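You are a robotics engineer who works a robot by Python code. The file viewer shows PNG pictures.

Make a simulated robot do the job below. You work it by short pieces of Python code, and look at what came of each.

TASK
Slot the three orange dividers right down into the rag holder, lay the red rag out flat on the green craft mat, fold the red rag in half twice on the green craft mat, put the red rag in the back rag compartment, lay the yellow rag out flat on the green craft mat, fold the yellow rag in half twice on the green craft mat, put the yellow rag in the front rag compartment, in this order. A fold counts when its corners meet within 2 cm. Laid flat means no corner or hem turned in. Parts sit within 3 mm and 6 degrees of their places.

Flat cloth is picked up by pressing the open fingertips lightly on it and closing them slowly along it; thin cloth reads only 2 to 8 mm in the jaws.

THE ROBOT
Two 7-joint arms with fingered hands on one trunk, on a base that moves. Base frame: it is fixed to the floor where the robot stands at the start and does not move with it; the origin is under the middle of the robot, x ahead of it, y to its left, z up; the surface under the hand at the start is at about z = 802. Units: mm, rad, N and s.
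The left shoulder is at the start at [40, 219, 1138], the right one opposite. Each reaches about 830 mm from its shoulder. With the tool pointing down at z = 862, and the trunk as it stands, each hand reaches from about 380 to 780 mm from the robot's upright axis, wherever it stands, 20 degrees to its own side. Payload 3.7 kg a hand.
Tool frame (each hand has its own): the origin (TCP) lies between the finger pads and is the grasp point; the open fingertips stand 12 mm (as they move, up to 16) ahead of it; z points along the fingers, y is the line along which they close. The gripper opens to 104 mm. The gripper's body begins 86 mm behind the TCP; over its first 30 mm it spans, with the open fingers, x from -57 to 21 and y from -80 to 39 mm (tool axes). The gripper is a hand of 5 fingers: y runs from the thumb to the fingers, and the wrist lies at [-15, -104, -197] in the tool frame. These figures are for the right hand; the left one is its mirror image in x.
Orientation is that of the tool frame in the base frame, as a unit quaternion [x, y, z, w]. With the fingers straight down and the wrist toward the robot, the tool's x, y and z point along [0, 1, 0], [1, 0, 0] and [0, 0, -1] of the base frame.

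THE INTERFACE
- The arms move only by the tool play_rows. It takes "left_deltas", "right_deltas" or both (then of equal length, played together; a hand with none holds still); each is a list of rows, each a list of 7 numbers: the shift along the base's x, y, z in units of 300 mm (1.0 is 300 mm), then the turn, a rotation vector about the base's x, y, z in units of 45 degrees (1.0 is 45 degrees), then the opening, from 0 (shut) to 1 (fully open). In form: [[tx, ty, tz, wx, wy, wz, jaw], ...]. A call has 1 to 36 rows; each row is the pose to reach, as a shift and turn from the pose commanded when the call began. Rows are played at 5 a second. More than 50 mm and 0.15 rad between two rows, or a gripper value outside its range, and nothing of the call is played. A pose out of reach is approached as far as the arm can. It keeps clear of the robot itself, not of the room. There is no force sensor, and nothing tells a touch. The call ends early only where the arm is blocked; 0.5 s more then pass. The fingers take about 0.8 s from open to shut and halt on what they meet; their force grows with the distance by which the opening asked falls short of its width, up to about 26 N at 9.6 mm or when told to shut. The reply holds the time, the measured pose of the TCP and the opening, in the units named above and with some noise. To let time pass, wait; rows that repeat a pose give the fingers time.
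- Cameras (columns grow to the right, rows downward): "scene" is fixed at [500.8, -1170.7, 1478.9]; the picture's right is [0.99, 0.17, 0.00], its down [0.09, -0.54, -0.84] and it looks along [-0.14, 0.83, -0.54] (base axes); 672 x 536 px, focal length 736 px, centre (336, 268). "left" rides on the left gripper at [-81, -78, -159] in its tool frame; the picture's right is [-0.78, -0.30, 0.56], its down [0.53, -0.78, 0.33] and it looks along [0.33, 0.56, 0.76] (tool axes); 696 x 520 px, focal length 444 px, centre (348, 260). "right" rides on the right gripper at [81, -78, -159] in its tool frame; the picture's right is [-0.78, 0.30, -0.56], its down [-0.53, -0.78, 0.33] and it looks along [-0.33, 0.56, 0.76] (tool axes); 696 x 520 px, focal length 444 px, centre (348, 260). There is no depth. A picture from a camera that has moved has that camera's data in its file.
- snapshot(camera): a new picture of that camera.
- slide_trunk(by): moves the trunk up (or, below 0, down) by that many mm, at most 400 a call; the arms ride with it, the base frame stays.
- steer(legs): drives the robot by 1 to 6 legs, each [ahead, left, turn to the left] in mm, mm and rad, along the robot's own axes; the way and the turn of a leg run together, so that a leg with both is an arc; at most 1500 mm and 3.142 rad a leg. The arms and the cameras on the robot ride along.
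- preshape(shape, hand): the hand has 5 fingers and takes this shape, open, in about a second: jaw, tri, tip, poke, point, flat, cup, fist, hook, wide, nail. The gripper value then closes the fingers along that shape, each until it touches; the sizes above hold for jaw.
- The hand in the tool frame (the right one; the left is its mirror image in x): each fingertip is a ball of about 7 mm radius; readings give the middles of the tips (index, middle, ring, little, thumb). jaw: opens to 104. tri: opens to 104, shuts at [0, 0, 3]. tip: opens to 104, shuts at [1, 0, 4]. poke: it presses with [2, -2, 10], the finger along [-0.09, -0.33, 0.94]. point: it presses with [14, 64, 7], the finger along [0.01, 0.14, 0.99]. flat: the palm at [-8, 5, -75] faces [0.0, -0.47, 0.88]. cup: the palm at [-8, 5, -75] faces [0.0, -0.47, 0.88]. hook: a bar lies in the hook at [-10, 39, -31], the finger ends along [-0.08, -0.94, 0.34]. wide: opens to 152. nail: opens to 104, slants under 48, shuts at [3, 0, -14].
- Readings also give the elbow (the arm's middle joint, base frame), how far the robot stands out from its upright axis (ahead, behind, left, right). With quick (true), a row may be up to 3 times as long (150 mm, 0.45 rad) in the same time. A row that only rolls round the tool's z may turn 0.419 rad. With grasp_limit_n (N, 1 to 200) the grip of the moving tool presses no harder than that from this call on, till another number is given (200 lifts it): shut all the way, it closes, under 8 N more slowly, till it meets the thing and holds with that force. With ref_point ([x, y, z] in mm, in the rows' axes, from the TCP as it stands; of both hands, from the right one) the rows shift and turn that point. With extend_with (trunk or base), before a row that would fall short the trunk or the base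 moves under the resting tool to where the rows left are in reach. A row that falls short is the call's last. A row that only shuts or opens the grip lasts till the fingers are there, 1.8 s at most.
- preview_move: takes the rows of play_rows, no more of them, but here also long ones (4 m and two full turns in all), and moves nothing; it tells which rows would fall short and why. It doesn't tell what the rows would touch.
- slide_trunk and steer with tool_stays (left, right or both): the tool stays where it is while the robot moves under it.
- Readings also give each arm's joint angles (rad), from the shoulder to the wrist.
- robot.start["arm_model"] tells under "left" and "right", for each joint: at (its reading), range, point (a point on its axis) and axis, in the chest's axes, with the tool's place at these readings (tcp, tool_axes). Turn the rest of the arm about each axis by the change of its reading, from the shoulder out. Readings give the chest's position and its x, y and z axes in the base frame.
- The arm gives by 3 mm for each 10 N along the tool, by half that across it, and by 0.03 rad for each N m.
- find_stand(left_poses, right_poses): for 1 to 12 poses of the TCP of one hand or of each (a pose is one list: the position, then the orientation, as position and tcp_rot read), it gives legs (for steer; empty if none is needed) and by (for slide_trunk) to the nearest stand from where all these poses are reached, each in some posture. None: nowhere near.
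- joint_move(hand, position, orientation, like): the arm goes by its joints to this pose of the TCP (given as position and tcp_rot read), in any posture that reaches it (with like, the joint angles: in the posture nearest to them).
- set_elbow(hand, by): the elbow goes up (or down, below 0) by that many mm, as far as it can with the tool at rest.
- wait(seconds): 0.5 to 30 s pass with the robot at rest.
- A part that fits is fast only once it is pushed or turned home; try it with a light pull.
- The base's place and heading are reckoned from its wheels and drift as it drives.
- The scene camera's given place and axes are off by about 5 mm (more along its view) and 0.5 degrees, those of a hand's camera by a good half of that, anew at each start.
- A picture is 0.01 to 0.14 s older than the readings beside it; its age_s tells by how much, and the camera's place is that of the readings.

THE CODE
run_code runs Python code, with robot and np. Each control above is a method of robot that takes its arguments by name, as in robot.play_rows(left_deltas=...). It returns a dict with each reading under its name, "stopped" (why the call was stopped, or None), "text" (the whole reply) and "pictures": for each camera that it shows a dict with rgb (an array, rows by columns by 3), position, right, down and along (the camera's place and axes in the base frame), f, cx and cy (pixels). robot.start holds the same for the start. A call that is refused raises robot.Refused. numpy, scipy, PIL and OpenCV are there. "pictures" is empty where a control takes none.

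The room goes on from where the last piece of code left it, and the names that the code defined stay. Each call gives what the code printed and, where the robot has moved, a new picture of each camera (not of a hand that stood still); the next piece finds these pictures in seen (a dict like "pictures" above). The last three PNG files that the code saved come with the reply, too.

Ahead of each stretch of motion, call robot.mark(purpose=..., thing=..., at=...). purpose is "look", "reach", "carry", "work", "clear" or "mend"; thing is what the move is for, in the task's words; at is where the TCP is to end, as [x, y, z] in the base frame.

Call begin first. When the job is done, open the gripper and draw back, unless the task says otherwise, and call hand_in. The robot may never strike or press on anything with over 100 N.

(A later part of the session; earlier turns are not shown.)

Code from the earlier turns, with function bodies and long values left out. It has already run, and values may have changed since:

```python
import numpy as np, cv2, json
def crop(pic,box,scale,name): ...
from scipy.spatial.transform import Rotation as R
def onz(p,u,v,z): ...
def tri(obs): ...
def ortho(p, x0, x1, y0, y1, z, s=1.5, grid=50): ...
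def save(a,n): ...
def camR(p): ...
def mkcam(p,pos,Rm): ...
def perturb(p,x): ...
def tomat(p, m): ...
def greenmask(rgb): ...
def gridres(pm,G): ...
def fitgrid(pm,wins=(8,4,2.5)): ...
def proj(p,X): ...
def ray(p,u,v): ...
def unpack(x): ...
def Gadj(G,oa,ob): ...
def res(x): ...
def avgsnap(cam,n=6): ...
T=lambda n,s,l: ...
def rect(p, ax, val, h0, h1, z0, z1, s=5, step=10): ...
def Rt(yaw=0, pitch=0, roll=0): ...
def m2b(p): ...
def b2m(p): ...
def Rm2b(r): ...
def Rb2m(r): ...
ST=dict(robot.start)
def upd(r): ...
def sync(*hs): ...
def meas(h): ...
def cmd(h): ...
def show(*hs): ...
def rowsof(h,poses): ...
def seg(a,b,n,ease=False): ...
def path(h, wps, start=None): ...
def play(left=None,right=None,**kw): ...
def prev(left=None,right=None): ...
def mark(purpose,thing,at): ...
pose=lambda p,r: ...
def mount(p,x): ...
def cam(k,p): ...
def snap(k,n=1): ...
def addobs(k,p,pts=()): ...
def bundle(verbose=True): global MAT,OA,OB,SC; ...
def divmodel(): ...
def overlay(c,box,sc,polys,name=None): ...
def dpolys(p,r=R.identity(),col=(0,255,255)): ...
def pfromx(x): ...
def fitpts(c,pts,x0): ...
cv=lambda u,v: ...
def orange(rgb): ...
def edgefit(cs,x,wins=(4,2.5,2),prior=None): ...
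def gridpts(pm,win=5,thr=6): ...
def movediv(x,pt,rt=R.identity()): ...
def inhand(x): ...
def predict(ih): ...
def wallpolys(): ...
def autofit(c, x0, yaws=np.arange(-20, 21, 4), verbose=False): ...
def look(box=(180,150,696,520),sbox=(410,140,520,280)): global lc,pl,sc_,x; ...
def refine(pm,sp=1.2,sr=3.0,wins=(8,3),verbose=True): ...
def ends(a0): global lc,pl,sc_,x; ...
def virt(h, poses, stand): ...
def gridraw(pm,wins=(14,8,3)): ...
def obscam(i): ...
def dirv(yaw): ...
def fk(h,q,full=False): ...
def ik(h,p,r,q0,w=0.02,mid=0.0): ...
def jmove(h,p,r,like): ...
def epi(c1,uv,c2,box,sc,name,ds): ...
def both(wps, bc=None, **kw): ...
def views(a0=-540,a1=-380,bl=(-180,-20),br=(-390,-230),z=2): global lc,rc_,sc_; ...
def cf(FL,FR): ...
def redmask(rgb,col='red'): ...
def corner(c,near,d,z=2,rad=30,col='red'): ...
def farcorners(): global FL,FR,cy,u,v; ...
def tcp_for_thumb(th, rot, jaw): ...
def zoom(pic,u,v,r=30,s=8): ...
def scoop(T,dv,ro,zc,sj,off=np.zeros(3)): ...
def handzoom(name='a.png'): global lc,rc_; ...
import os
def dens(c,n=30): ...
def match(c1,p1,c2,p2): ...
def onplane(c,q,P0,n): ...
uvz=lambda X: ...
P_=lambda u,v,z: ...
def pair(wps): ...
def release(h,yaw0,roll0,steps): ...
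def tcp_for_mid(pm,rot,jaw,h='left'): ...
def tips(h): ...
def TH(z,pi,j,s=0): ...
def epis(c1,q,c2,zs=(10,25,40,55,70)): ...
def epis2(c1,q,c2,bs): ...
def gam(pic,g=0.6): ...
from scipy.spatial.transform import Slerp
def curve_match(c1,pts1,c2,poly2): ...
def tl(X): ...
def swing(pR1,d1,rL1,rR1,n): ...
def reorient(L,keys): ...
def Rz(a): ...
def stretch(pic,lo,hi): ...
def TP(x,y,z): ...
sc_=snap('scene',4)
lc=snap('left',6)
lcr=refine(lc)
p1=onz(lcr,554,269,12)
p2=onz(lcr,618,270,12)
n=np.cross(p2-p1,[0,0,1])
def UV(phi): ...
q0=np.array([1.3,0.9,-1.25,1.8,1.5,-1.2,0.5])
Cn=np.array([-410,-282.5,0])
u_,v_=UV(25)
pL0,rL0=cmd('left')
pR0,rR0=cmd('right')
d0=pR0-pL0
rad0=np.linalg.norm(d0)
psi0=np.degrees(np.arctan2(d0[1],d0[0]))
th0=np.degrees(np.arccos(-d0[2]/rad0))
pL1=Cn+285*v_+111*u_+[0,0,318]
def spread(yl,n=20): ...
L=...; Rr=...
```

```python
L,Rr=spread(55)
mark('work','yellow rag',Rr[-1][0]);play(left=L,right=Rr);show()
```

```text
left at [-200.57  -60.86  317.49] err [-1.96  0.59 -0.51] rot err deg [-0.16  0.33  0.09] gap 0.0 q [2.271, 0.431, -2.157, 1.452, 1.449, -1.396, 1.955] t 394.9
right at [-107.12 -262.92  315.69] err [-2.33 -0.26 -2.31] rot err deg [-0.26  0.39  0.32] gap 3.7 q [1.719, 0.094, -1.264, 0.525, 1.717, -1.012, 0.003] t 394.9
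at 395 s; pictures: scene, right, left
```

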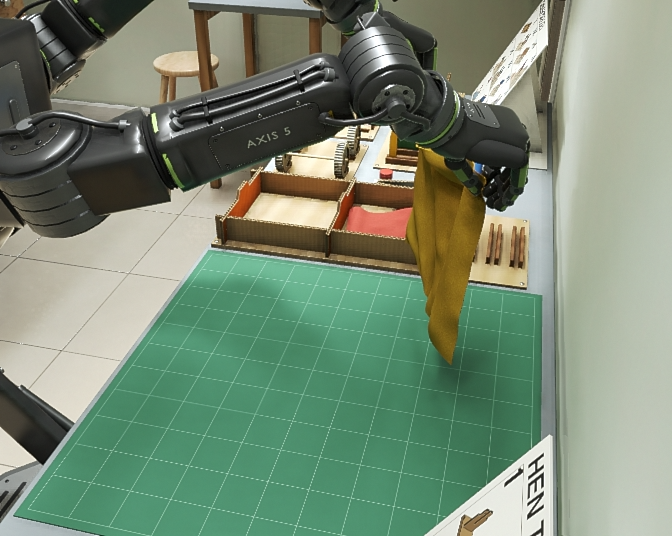

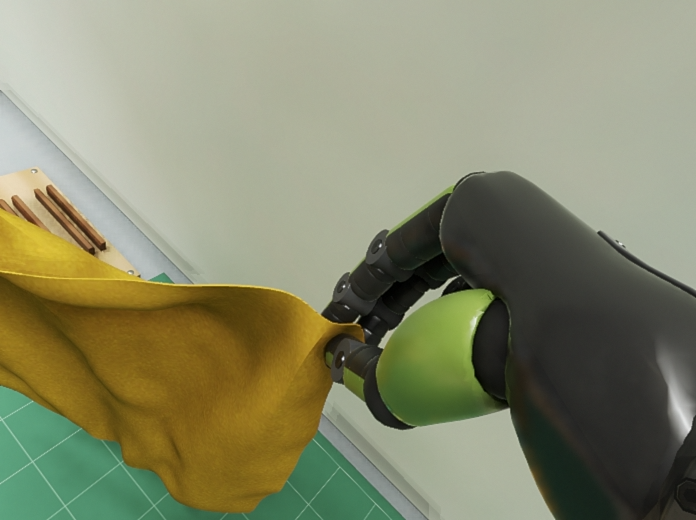

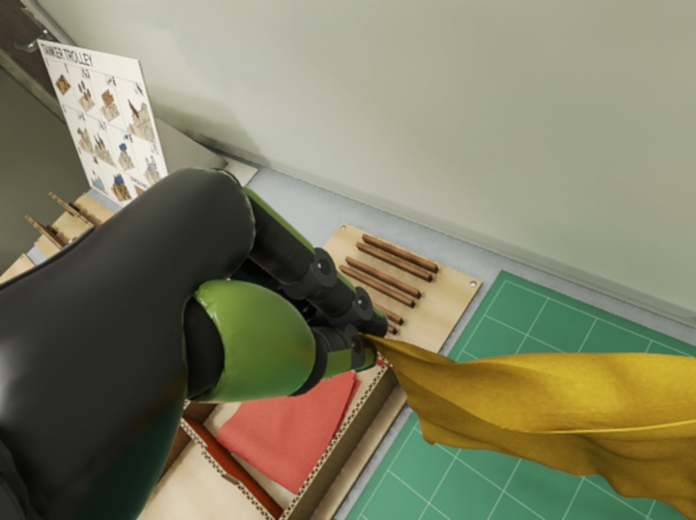

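```python
lc=snap('left',4);rc_=snap('right',4);sc_=snap('scene',6)
crop(gam(lc,0.8),(280,200,696,520),2.4,'a.png');crop(gam(rc_,0.8),(0,150,420,520),2.4,'b.png');crop(gam(sc_),(300,60,540,340),3.6,'c.png')
```

```text
at 398 s; pictures: a.png, b.png, c.png
```

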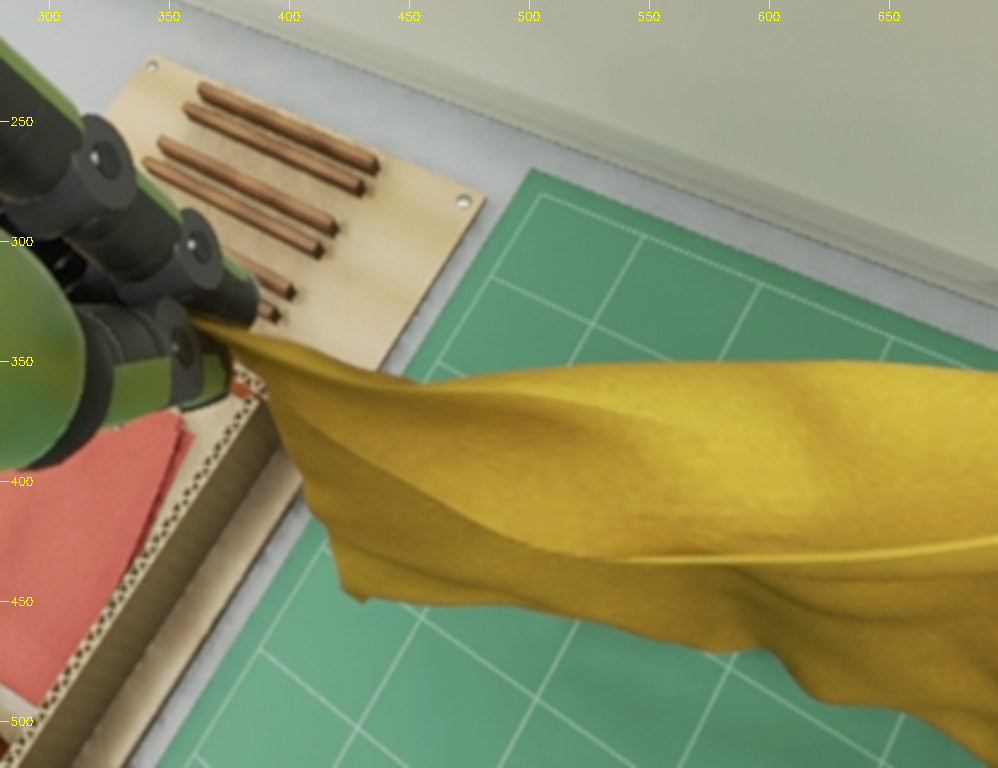

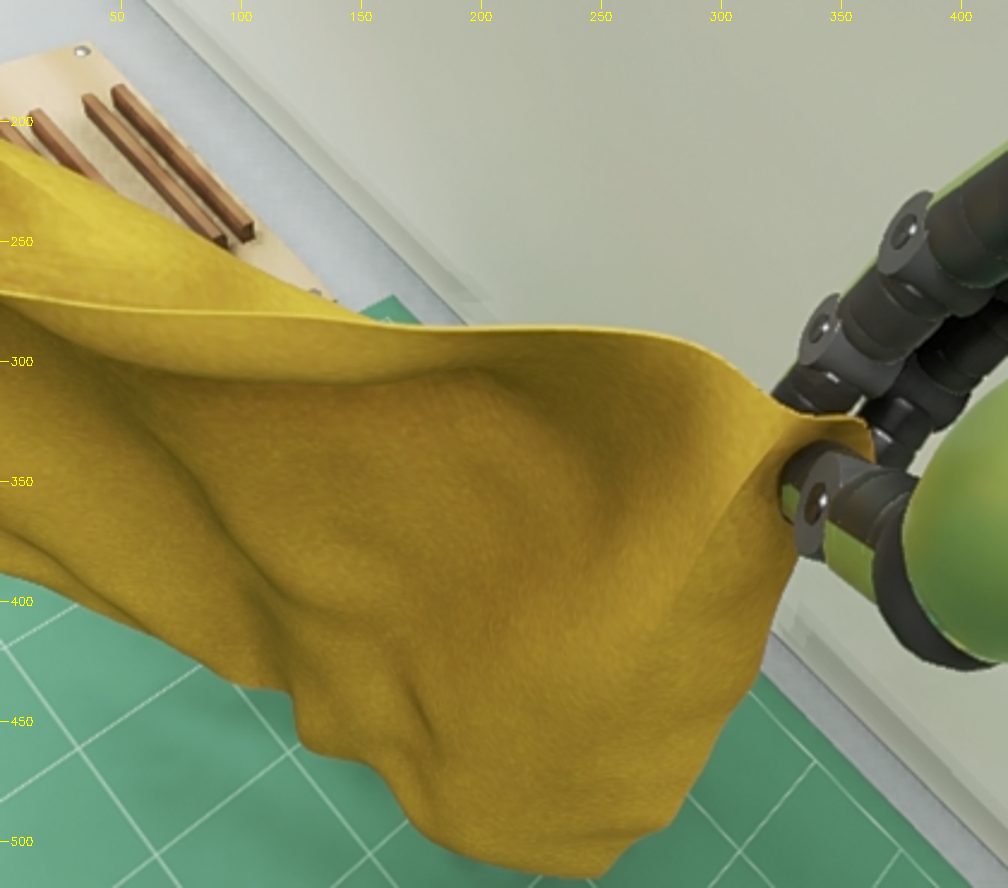

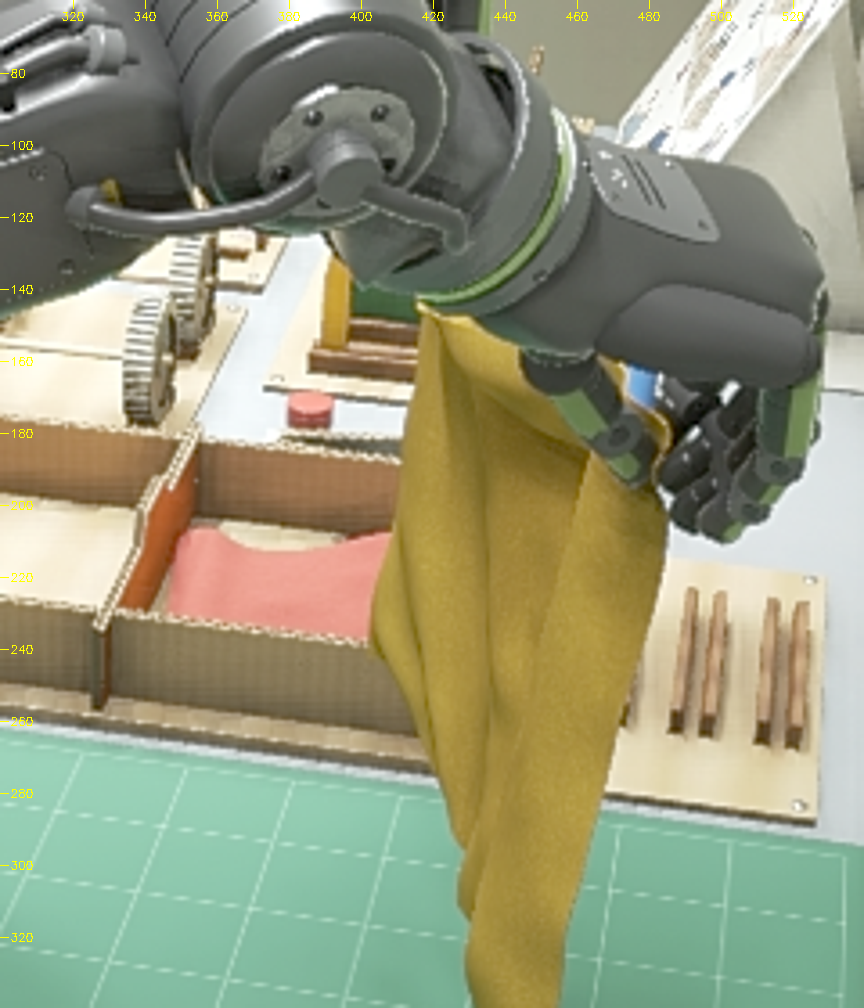

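```python
lc=snap('left',4);rc_=snap('right',4);sc_=snap('scene',8)
lcr=refine(lc);rcr=refine(rc_)
GL,GR=meas('left')[0],meas('right')[0]
def uvz2(X): X=np.array(X)-Cn; return np.stack([X@u_,X@v_,X[...,2]],-1).round(1)
print('grips',uvz2(GL),uvz2(GR))
for nm,o in (('C1',[(rcr,250,515),(sc_,451,365)]),('C1b',[(rcr,277,493),(sc_,451,365)]),('A',[(lcr,430,450),(sc_,403,238)]),('A2',[(lcr,422,445),(sc_,403,238)])):
    X,e=tri(o);print(nm,uvz2(X),e,np.linalg.norm(X-GL).round(),np.linalg.norm(X-GR).round())
H=curve_match(rcr,[(5,272),(60,279),(120,281),(170,285),(230,286)],lcr,[(392,365),(420,383),(460,407),(500,427),(540,433),(600,432),(650,430),(696,424),(760,410),(850,380)]);print(uvz2(H))
crop(gam(sc_),(385,200,485,380),5.5,'c.png');crop(gam(lc,0.7),(350,310,530,470),6,'a.png');crop(gam(rc_,0.7),(100,400,330,520),4.5,'b.png')
```

```text
refine n 70 med 0.02 [ 2.81  0.13 -1.25 -1.74  0.77 -1.88]
refine n 36 med 0.02 [ 1.41 -0.66 -0.42  0.24 -0.28 -0.32]
grips [112.4 283.5 317.5] [-110.3  282.8  315.7]
C1 [-114.4  275.4   64.2] [0.8, 0.8] 340.0 252.0
C1b [-126.2  281.9   76.9] [10.9, 10.9] 339.0 239.0
A [123.2 276.7 113. ] [0.6, 0.6] 205.0 309.0
A2 [131.4 279.7 107.9] [0.3, 0.3] 210.0 319.0
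(5, 272) [-181.8 -146.4  302.1] [579.3 432.3] 0.2
(60, 279) [-169.7 -164.9  307.7] [656.3 429.2] 0.2
(120, 281) [-154.6 -181.6  312.4] [742.3 413.9] 0.2
(170, 285) [-139.6 -193.6  311.1] [809.7 393.4] 0.2
(230, 286) [-119.5 -204.1  300.3] [850. 380.] 10.0
[[ 26.9 264.3 302.1]
 [  5.  267.5 307.7]
 [-16.5 274.1 312.4]
 [-33.7 282.6 311.1]
 [-51.7 296.4 300.3]]
at 401 s; pictures: c.png, a.png, b.png
```

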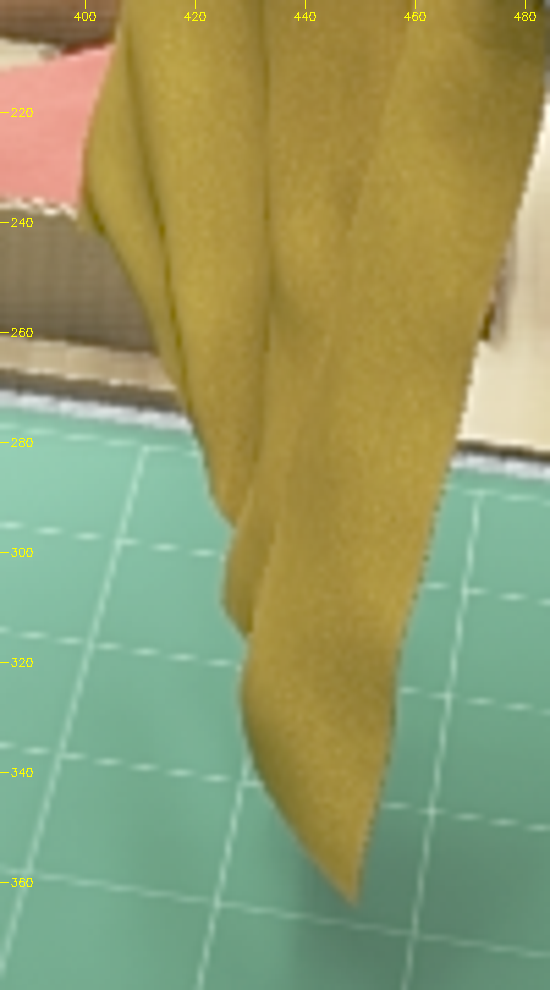

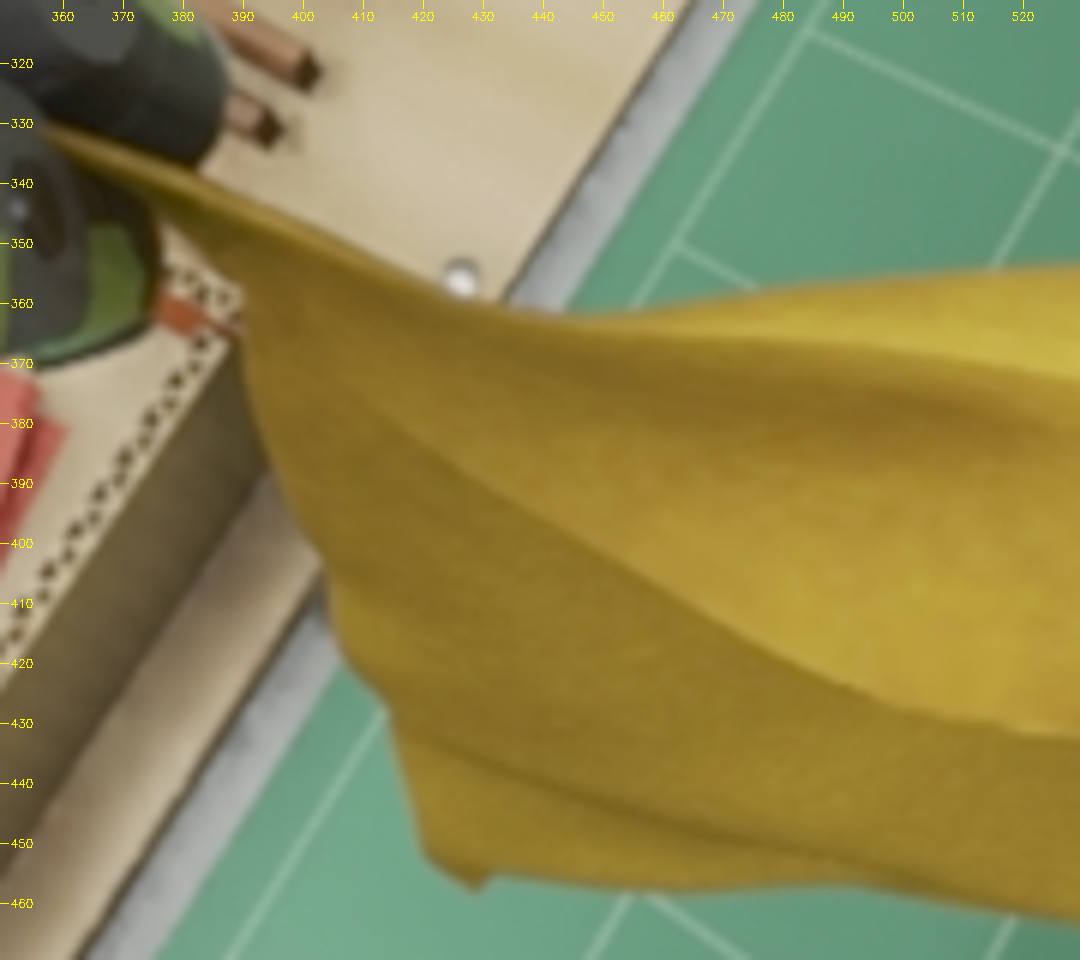

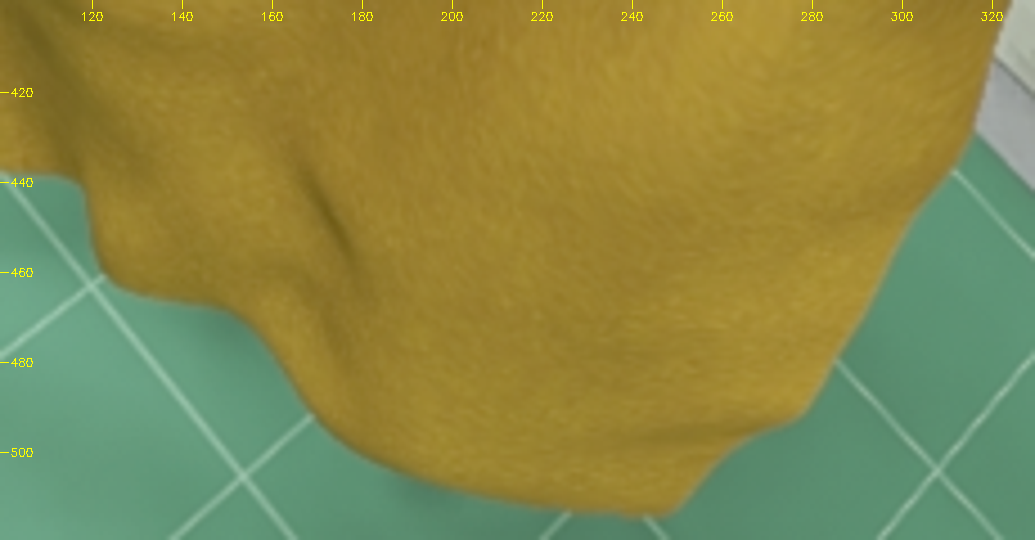

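```python
def W(u,v,z): return Cn+u*u_+v*v_+np.array([0,0,z])
wps=[(287,112,272,(57,3,-15),(25,14,20),16),(252,114,236,(58,2,-14),(25,16,19),18),(178,115,170,(61,-2,-13),(25,21,18),24),(105,115,106,(64,-6,-12),(25,26,15),24),(40,115,58,(67,-10,-10),(25,31,12),20),(6,115,42,(68,-12,-10),(25,33,10),12)]
L,Rr=pair([(W(hw,v,z),Rt(*a),W(-hw,v,z),Rt(*b),0,st) for v,hw,z,a,b,st in wps])
t=prev(left=L,right=Rr);print(len(L),t[:300]);print(L[-1][0],Rr[-1][0])
```

```text
25 every row is in reach
left fingertips at the last pose, as now bent (base frame): [[210.0, -320.0, 842.0], [191.0, -313.0, 839.0], [175.0, -307.0, 841.0], [162.0, -296.0, 849.0], [198.0, -322.0, 842.0]]
right fingertips at the last pose, as now bent (base frame): [[287.0, -526.0, 848.0], [294.0, -54
[-453.16 -175.74   42.  ] [-355.96 -384.19   42.  ]
at 401 s; pictures: scene
```

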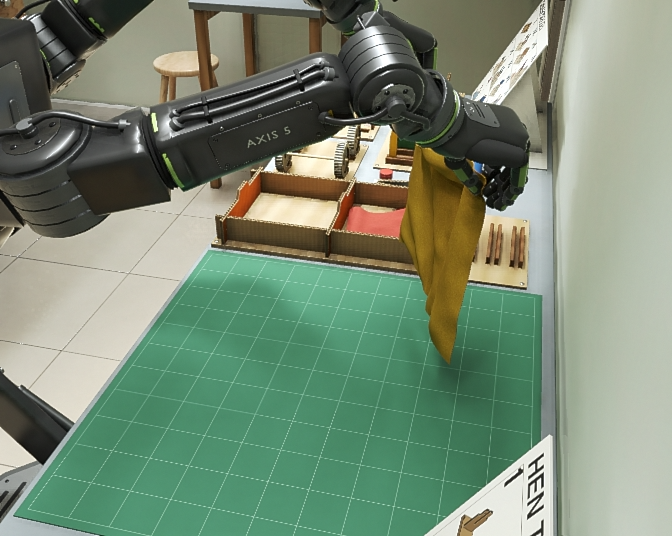

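```python
mark('carry','yellow rag',Rr[-1][0]);play(left=L,right=Rr);show();print(b2m(ST['right_elbow']),b2m(ST['left_elbow']))
lc=snap('left',4);rc_=snap('right',4);sc_=snap('scene',6)
crop(gam(sc_),(140,220,480,440),3,'c.png')
```

```text
left at [-455.92 -175.4    42.39] err [-2.76  0.34  0.39] rot err deg [-0.11 -0.01 -0.01] gap 0.0 q [1.403, 0.438, -1.73, 2.183, 1.089, -1.88, 3.016] t 406.5
right at [-357.11 -386.19   42.19] err [-1.15 -2.    0.19] rot err deg [-0.    0.35  0.15] gap 3.7 q [0.525, 1.033, -1.052, 2.126, -0.031, -0.449, 1.216] t 406.5
[-687.87 -743.45  193.09] [-482.95   72.18  290.39]
at 407 s; pictures: scene, right, left, c.png
```

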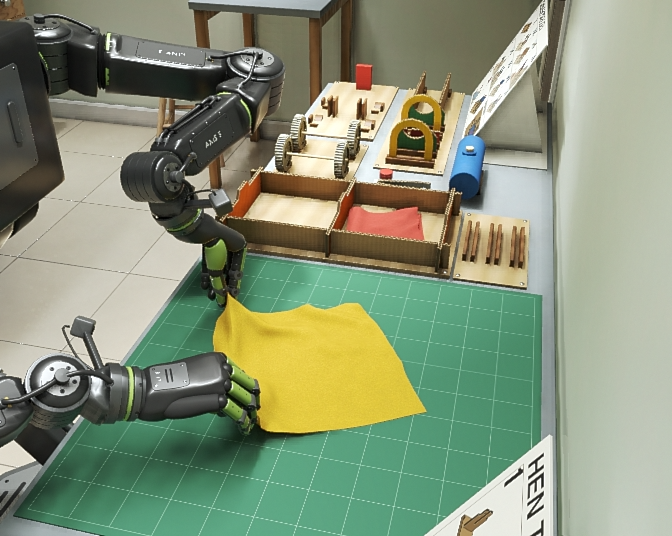

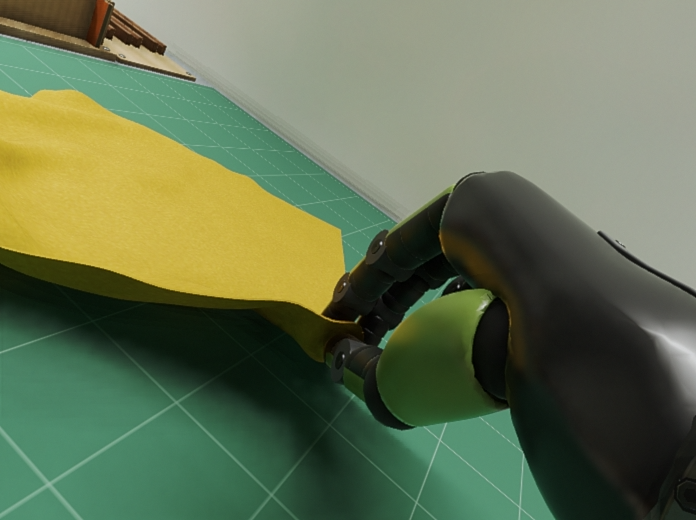

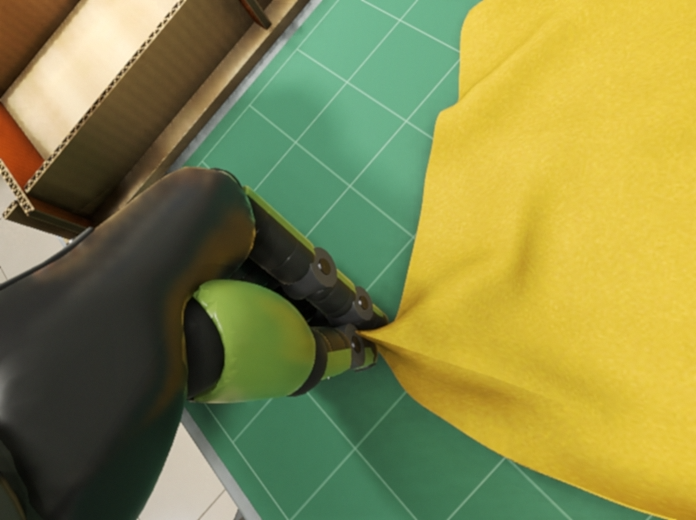

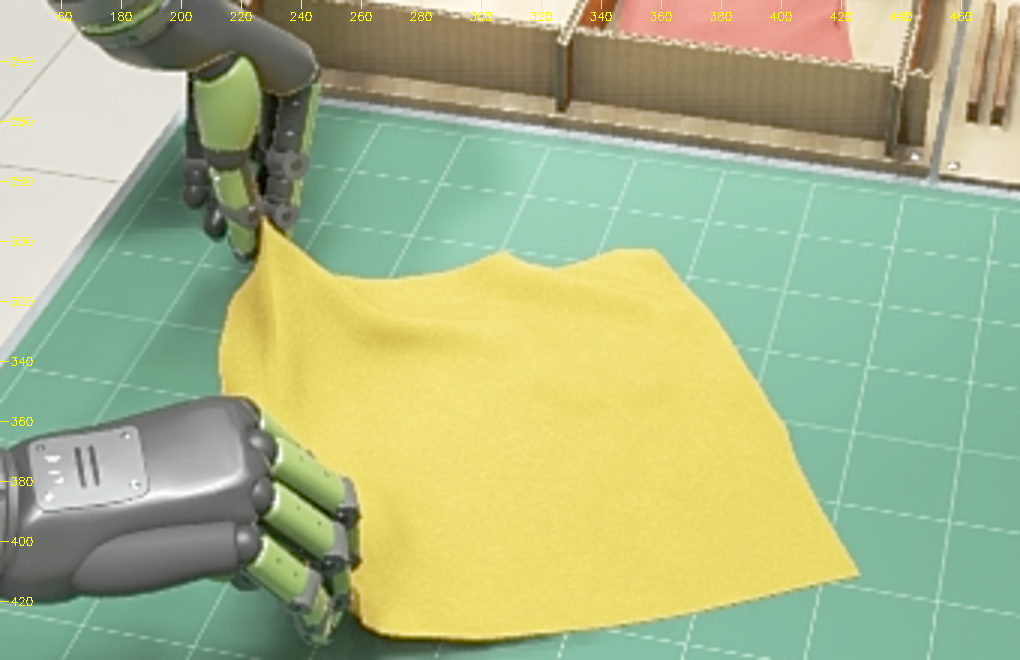

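```python
lc=snap('left',6);rc_=snap('right',6);sc_=snap('scene',12)
lcr=refine(lc);rcr=refine(rc_)
save(ortho(sc_,-520,-80,-440,0,2,2.2),'a.png')
crop(stretch(sc_,60,255),(270,285,400,350),8,'b.png')
crop(gam(rc_,1.0),(0,60,180,170),6,'c.png')
```

```text
refine n 89 med 0.03 [ 3.04 -1.12  1.25  0.1  -0.34 -0.03]
refine n 204 med 0.06 [ 2.13 -0.88 -1.43 -0.5   0.11 -1.08]
at 407 s; pictures: a.png, b.png, c.png
```

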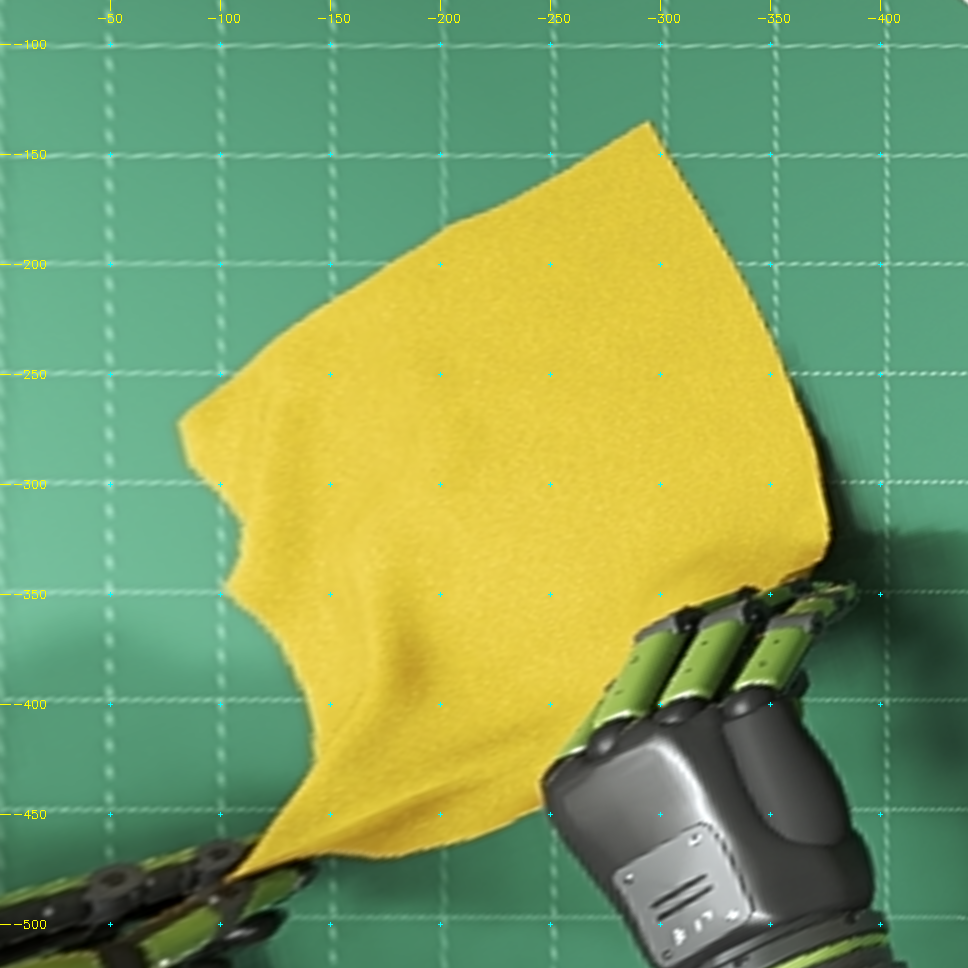

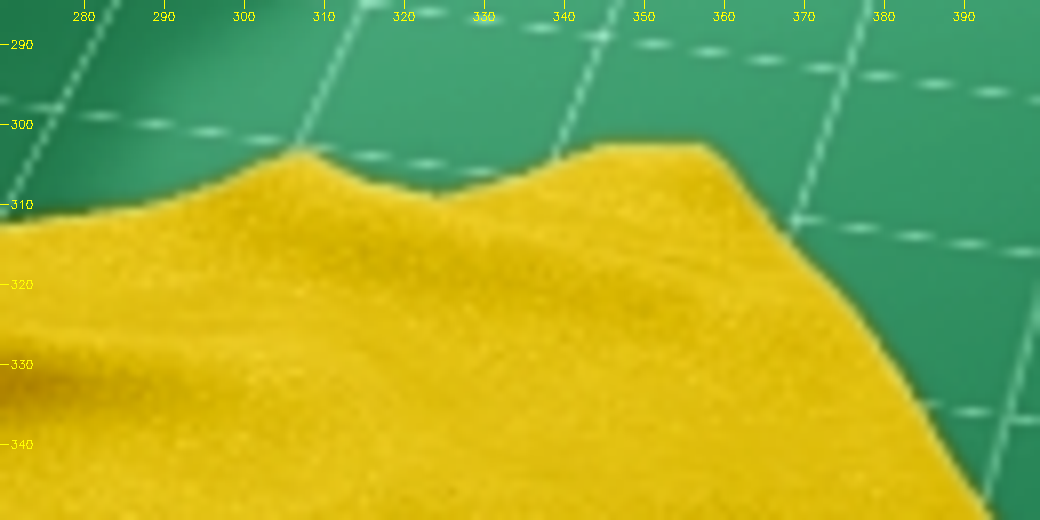

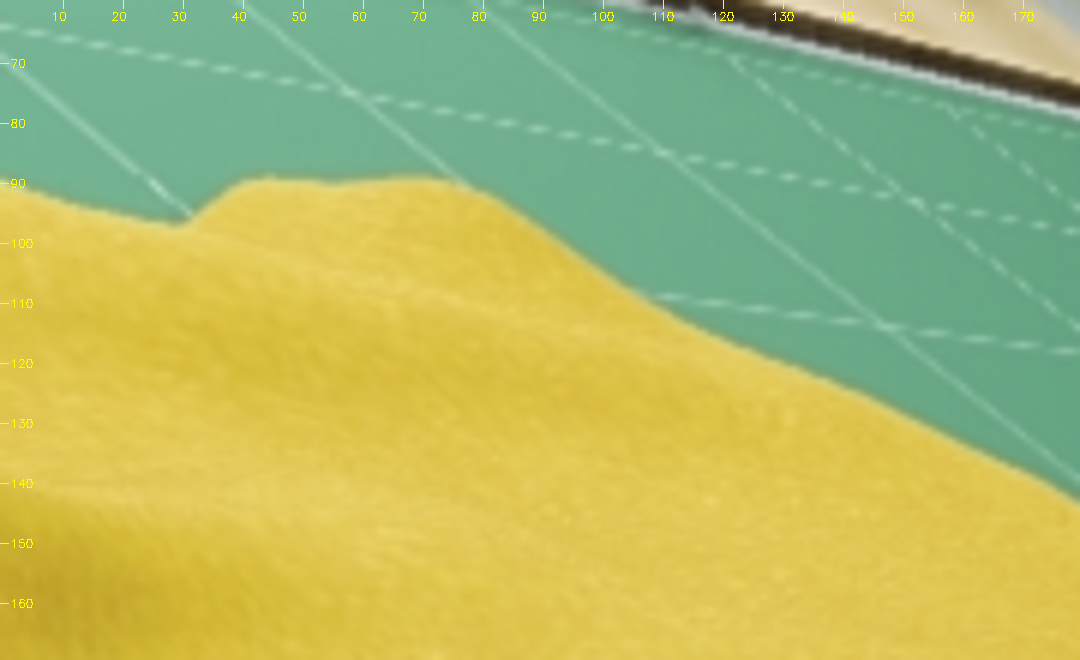

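```python
L,Rr=pair([(W(118,-8,33),Rt(62,-9,-10),W(-115,-2,33),Rt(25,34,10),0,9),(W(119,-22,22),Rt(56,-6,-10),W(-115,-9,25),Rt(25,35,10),0,9)])
pl=L[-1][0];rl=L[-1][1];dg=(u_-v_)/np.sqrt(2)
L+=[(pl,rl,0.12),(pl+dg*3,rl,0.28),(pl+dg*12+[0,0,4],rl,0.36),(pl+dg*22+[0,0,22],Rt(50,-4,-10),0.36)]
L+=path('left',[(W(150,40,110),Rt(25,0,-10),0.36,30),(W(165,130,120),Rt(5,0,-8),0.36,30)],L[-1])
t=prev(left=L,right=Rr);print(len(L),t[:300])
```

```text
16 every row is in reach
left fingertips at the last pose, as now bent (base frame): [[302.0, -236.0, 920.0], [300.0, -216.0, 918.0], [297.0, -199.0, 919.0], [299.0, -183.0, 929.0], [295.0, -226.0, 919.0]]
right fingertips at the last pose, as now bent (base frame): [[273.0, -531.0, 831.0], [280.0, -54
at 407 s; pictures: scene
```

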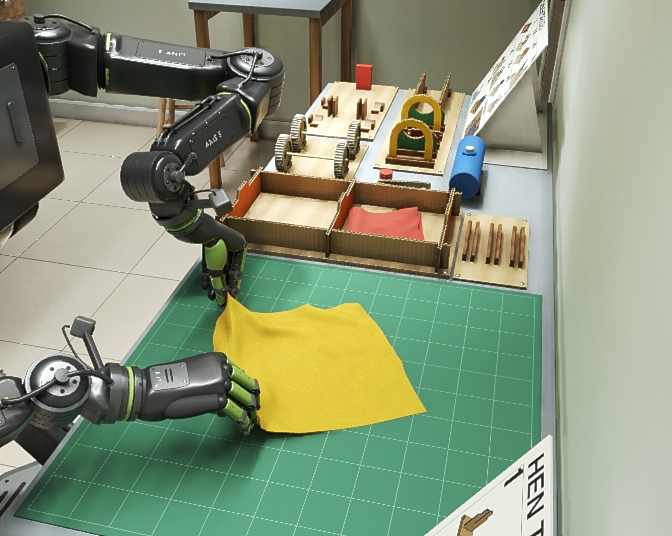

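```python
n1=len(Rr);Lrest=L[n1:]
mark('work','yellow rag',L[n1-1][0]);play(left=L[:n1],right=Rr);show()
lc=snap('left',4);rc_=snap('right',4);sc_=snap('scene',10)
save(ortho(sc_,-540,-100,-440,0,2,2.2),'a.png')
crop(gam(lc,1.0),(330,0,696,460),2.2,'b.png')
```

```text
left at [-481.82 -183.13   22.29] err [-1.59  0.82  0.29] rot err deg [ 0.15  0.21 -0.09] gap 0.0 q [1.382, 0.353, -1.854, 2.248, 0.953, -1.92, 2.974] t 408.4
right at [-371.26 -391.45   25.79] err [-1.7  -0.92  0.79] rot err deg [-0.47  0.12  0.27] gap 3.7 q [0.356, 1.025, -0.951, 2.121, -0.199, -0.391, 1.278] t 408.4
at 408 s; pictures: scene, right, left, a.png, b.png
```

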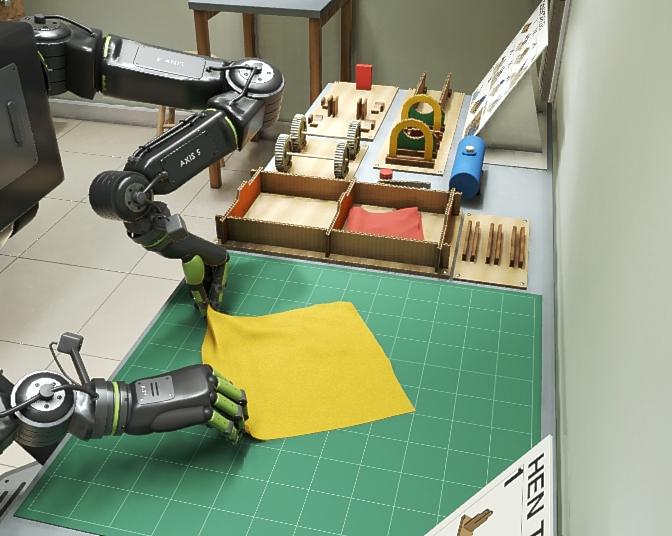

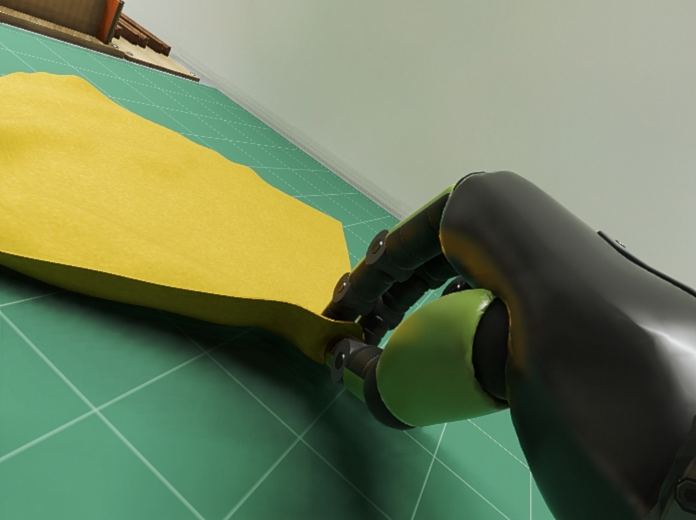

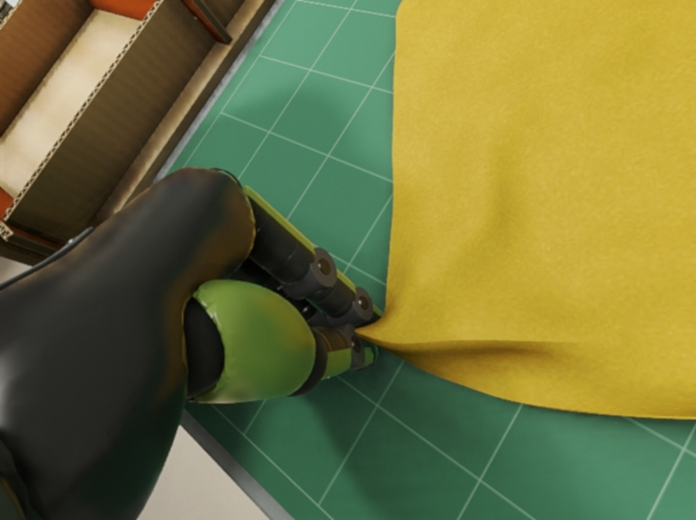

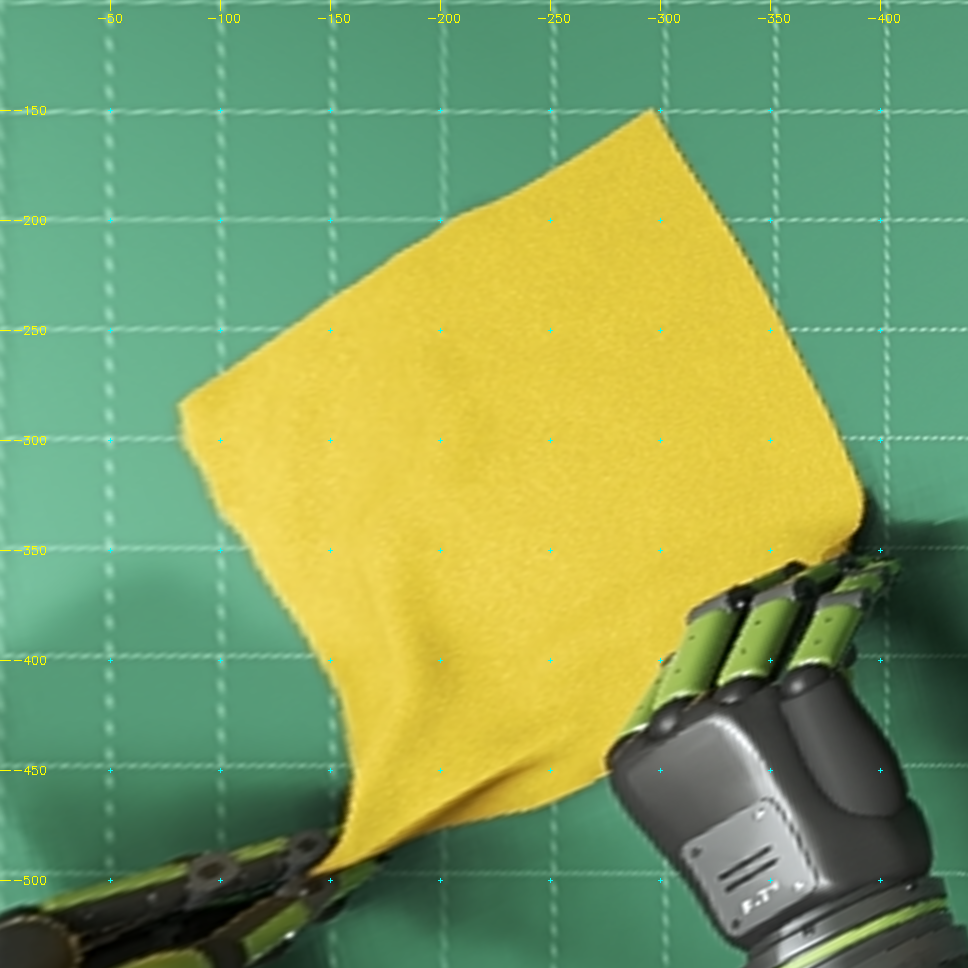

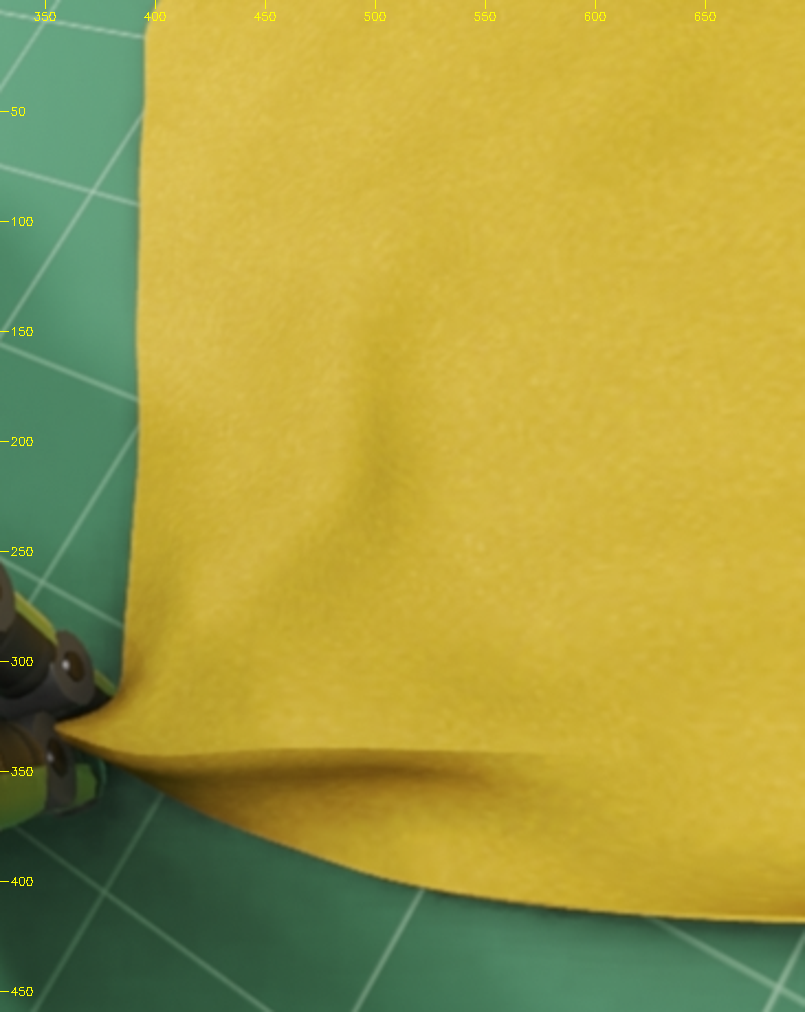

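```python
Lr=Lrest[:4]+path('left',[(W(140,0,95),Rt(30,0,-10),0.4,28),(W(125,40,125),Rt(15,2,-8),0.45,25)],Lrest[3])
print(prev(left=Lr)[:100])
mark('clear','yellow rag',Lr[-1][0]);play(left=Lr);show('left')
lc=snap('left',4);rc_=snap('right',4);sc_=snap('scene',10);lcr=refine(lc)
save(ortho(sc_,-540,-100,-440,0,2,2.2),'a.png');save(ortho(lcr,-540,-200,-300,0,2,3,20),'b.png')
```

```text
every row is in reach
left fingertips at the last pose, as now bent (base frame): [[234.0, -305.0, 9
left at [-427.33 -149.82  126.69] err [-0.75  2.48  1.69] rot err deg [0.03 0.25 0.17] gap 45.6 q [1.754, 0.698, -1.861, 2.424, 0.871, -1.55, 2.112] t 411.5
refine n 218 med 0.05 [ 0.3  -0.31 -0.35  1.79  0.23 -0.93]
at 412 s; pictures: scene, left, a.png, b.png
```

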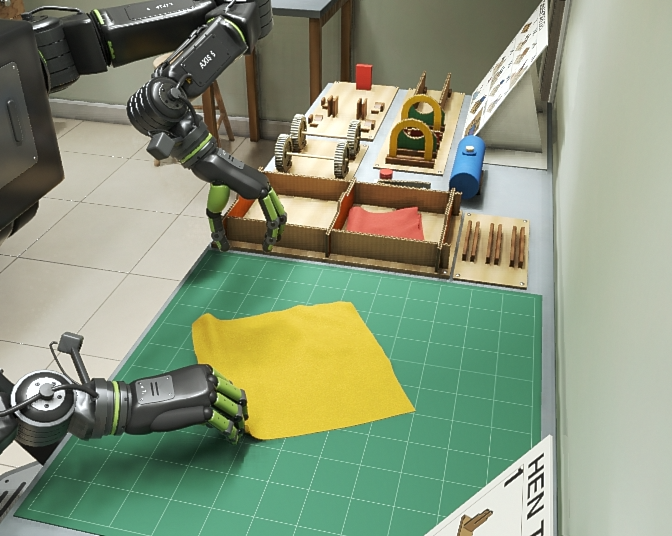

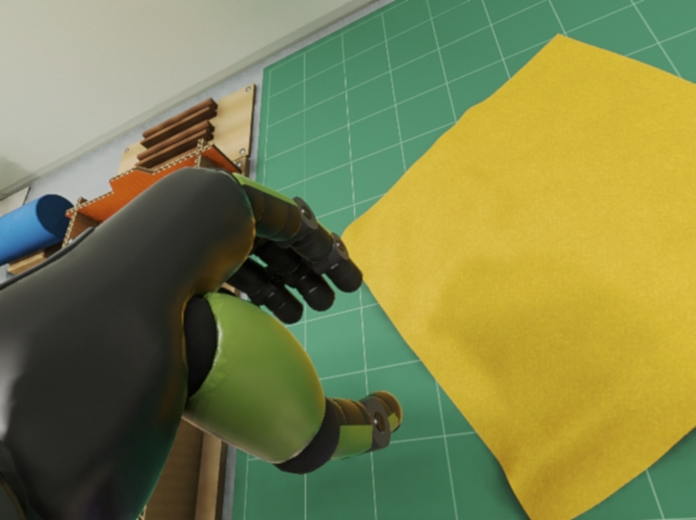

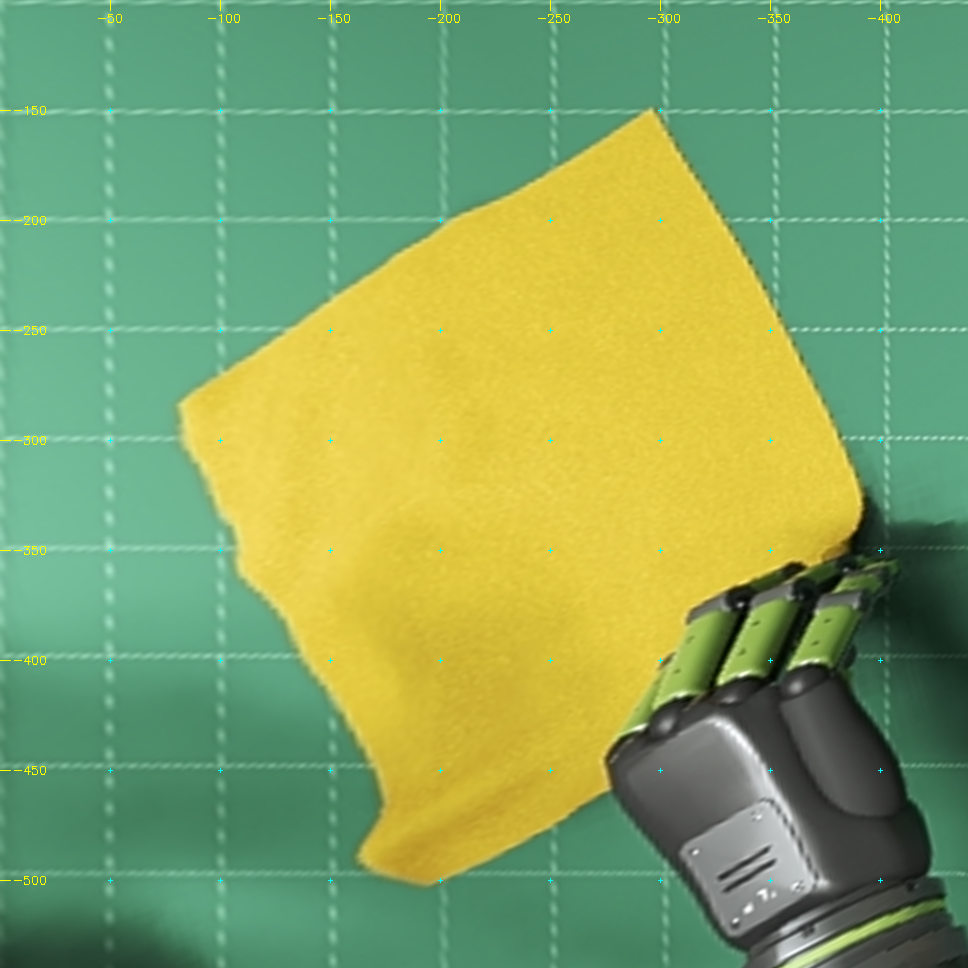

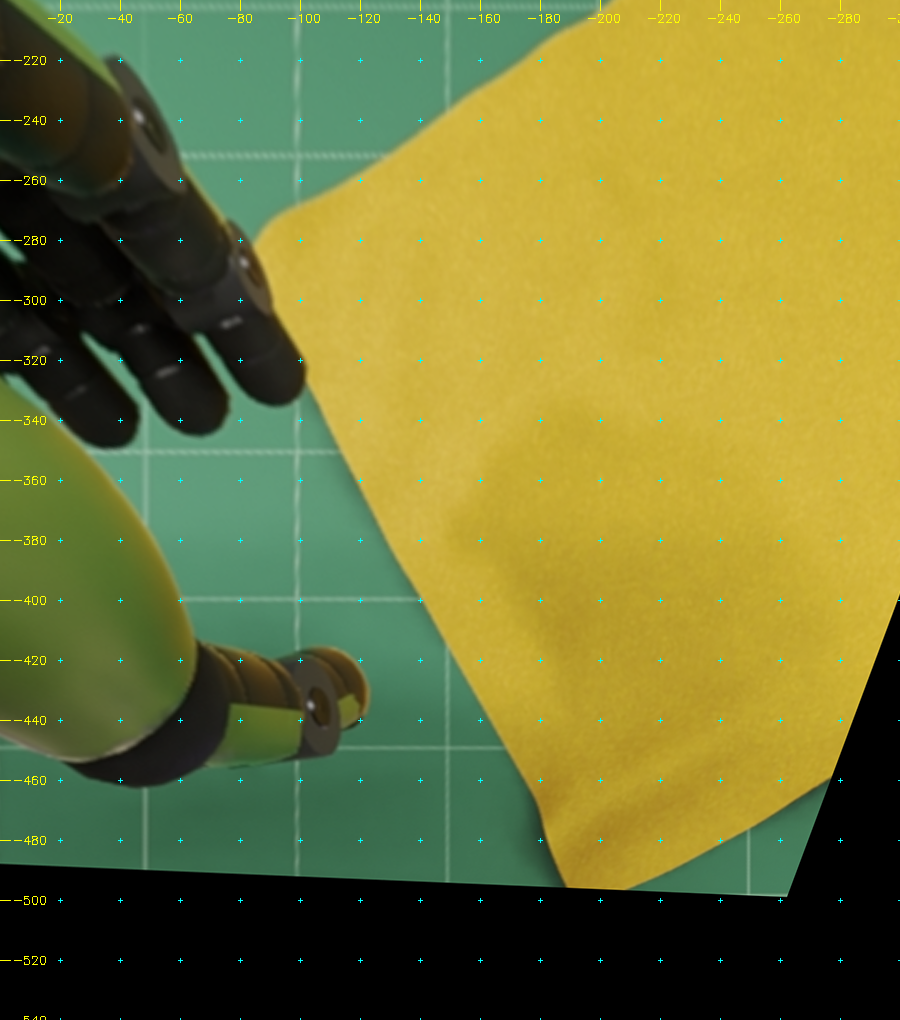

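```python
lc=snap('left',8);rc_=snap('right',8);sc_=snap('scene',16);lcr=refine(lc);rcr=refine(rc_)
A=zoom(lc,352,232,36,7);B=zoom(sc_,345,306,18,14);C=zoom(rc_,55,85,42,6)
save(np.hstack([A,B,C]),'a.png')
A=zoom(lc,525,484,36,7);B=zoom(sc_,205,325,18,14);save(np.hstack([A,B]),'b.png');os.remove('t.png')
```

```text
refine n 218 med 0.05 [ 0.29 -0.31 -0.36  1.79  0.22 -0.94]
refine n 210 med 0.07 [ 1.17  0.13 -0.54  1.07  0.66  0.67]
at 412 s; pictures: a.png, b.png
```

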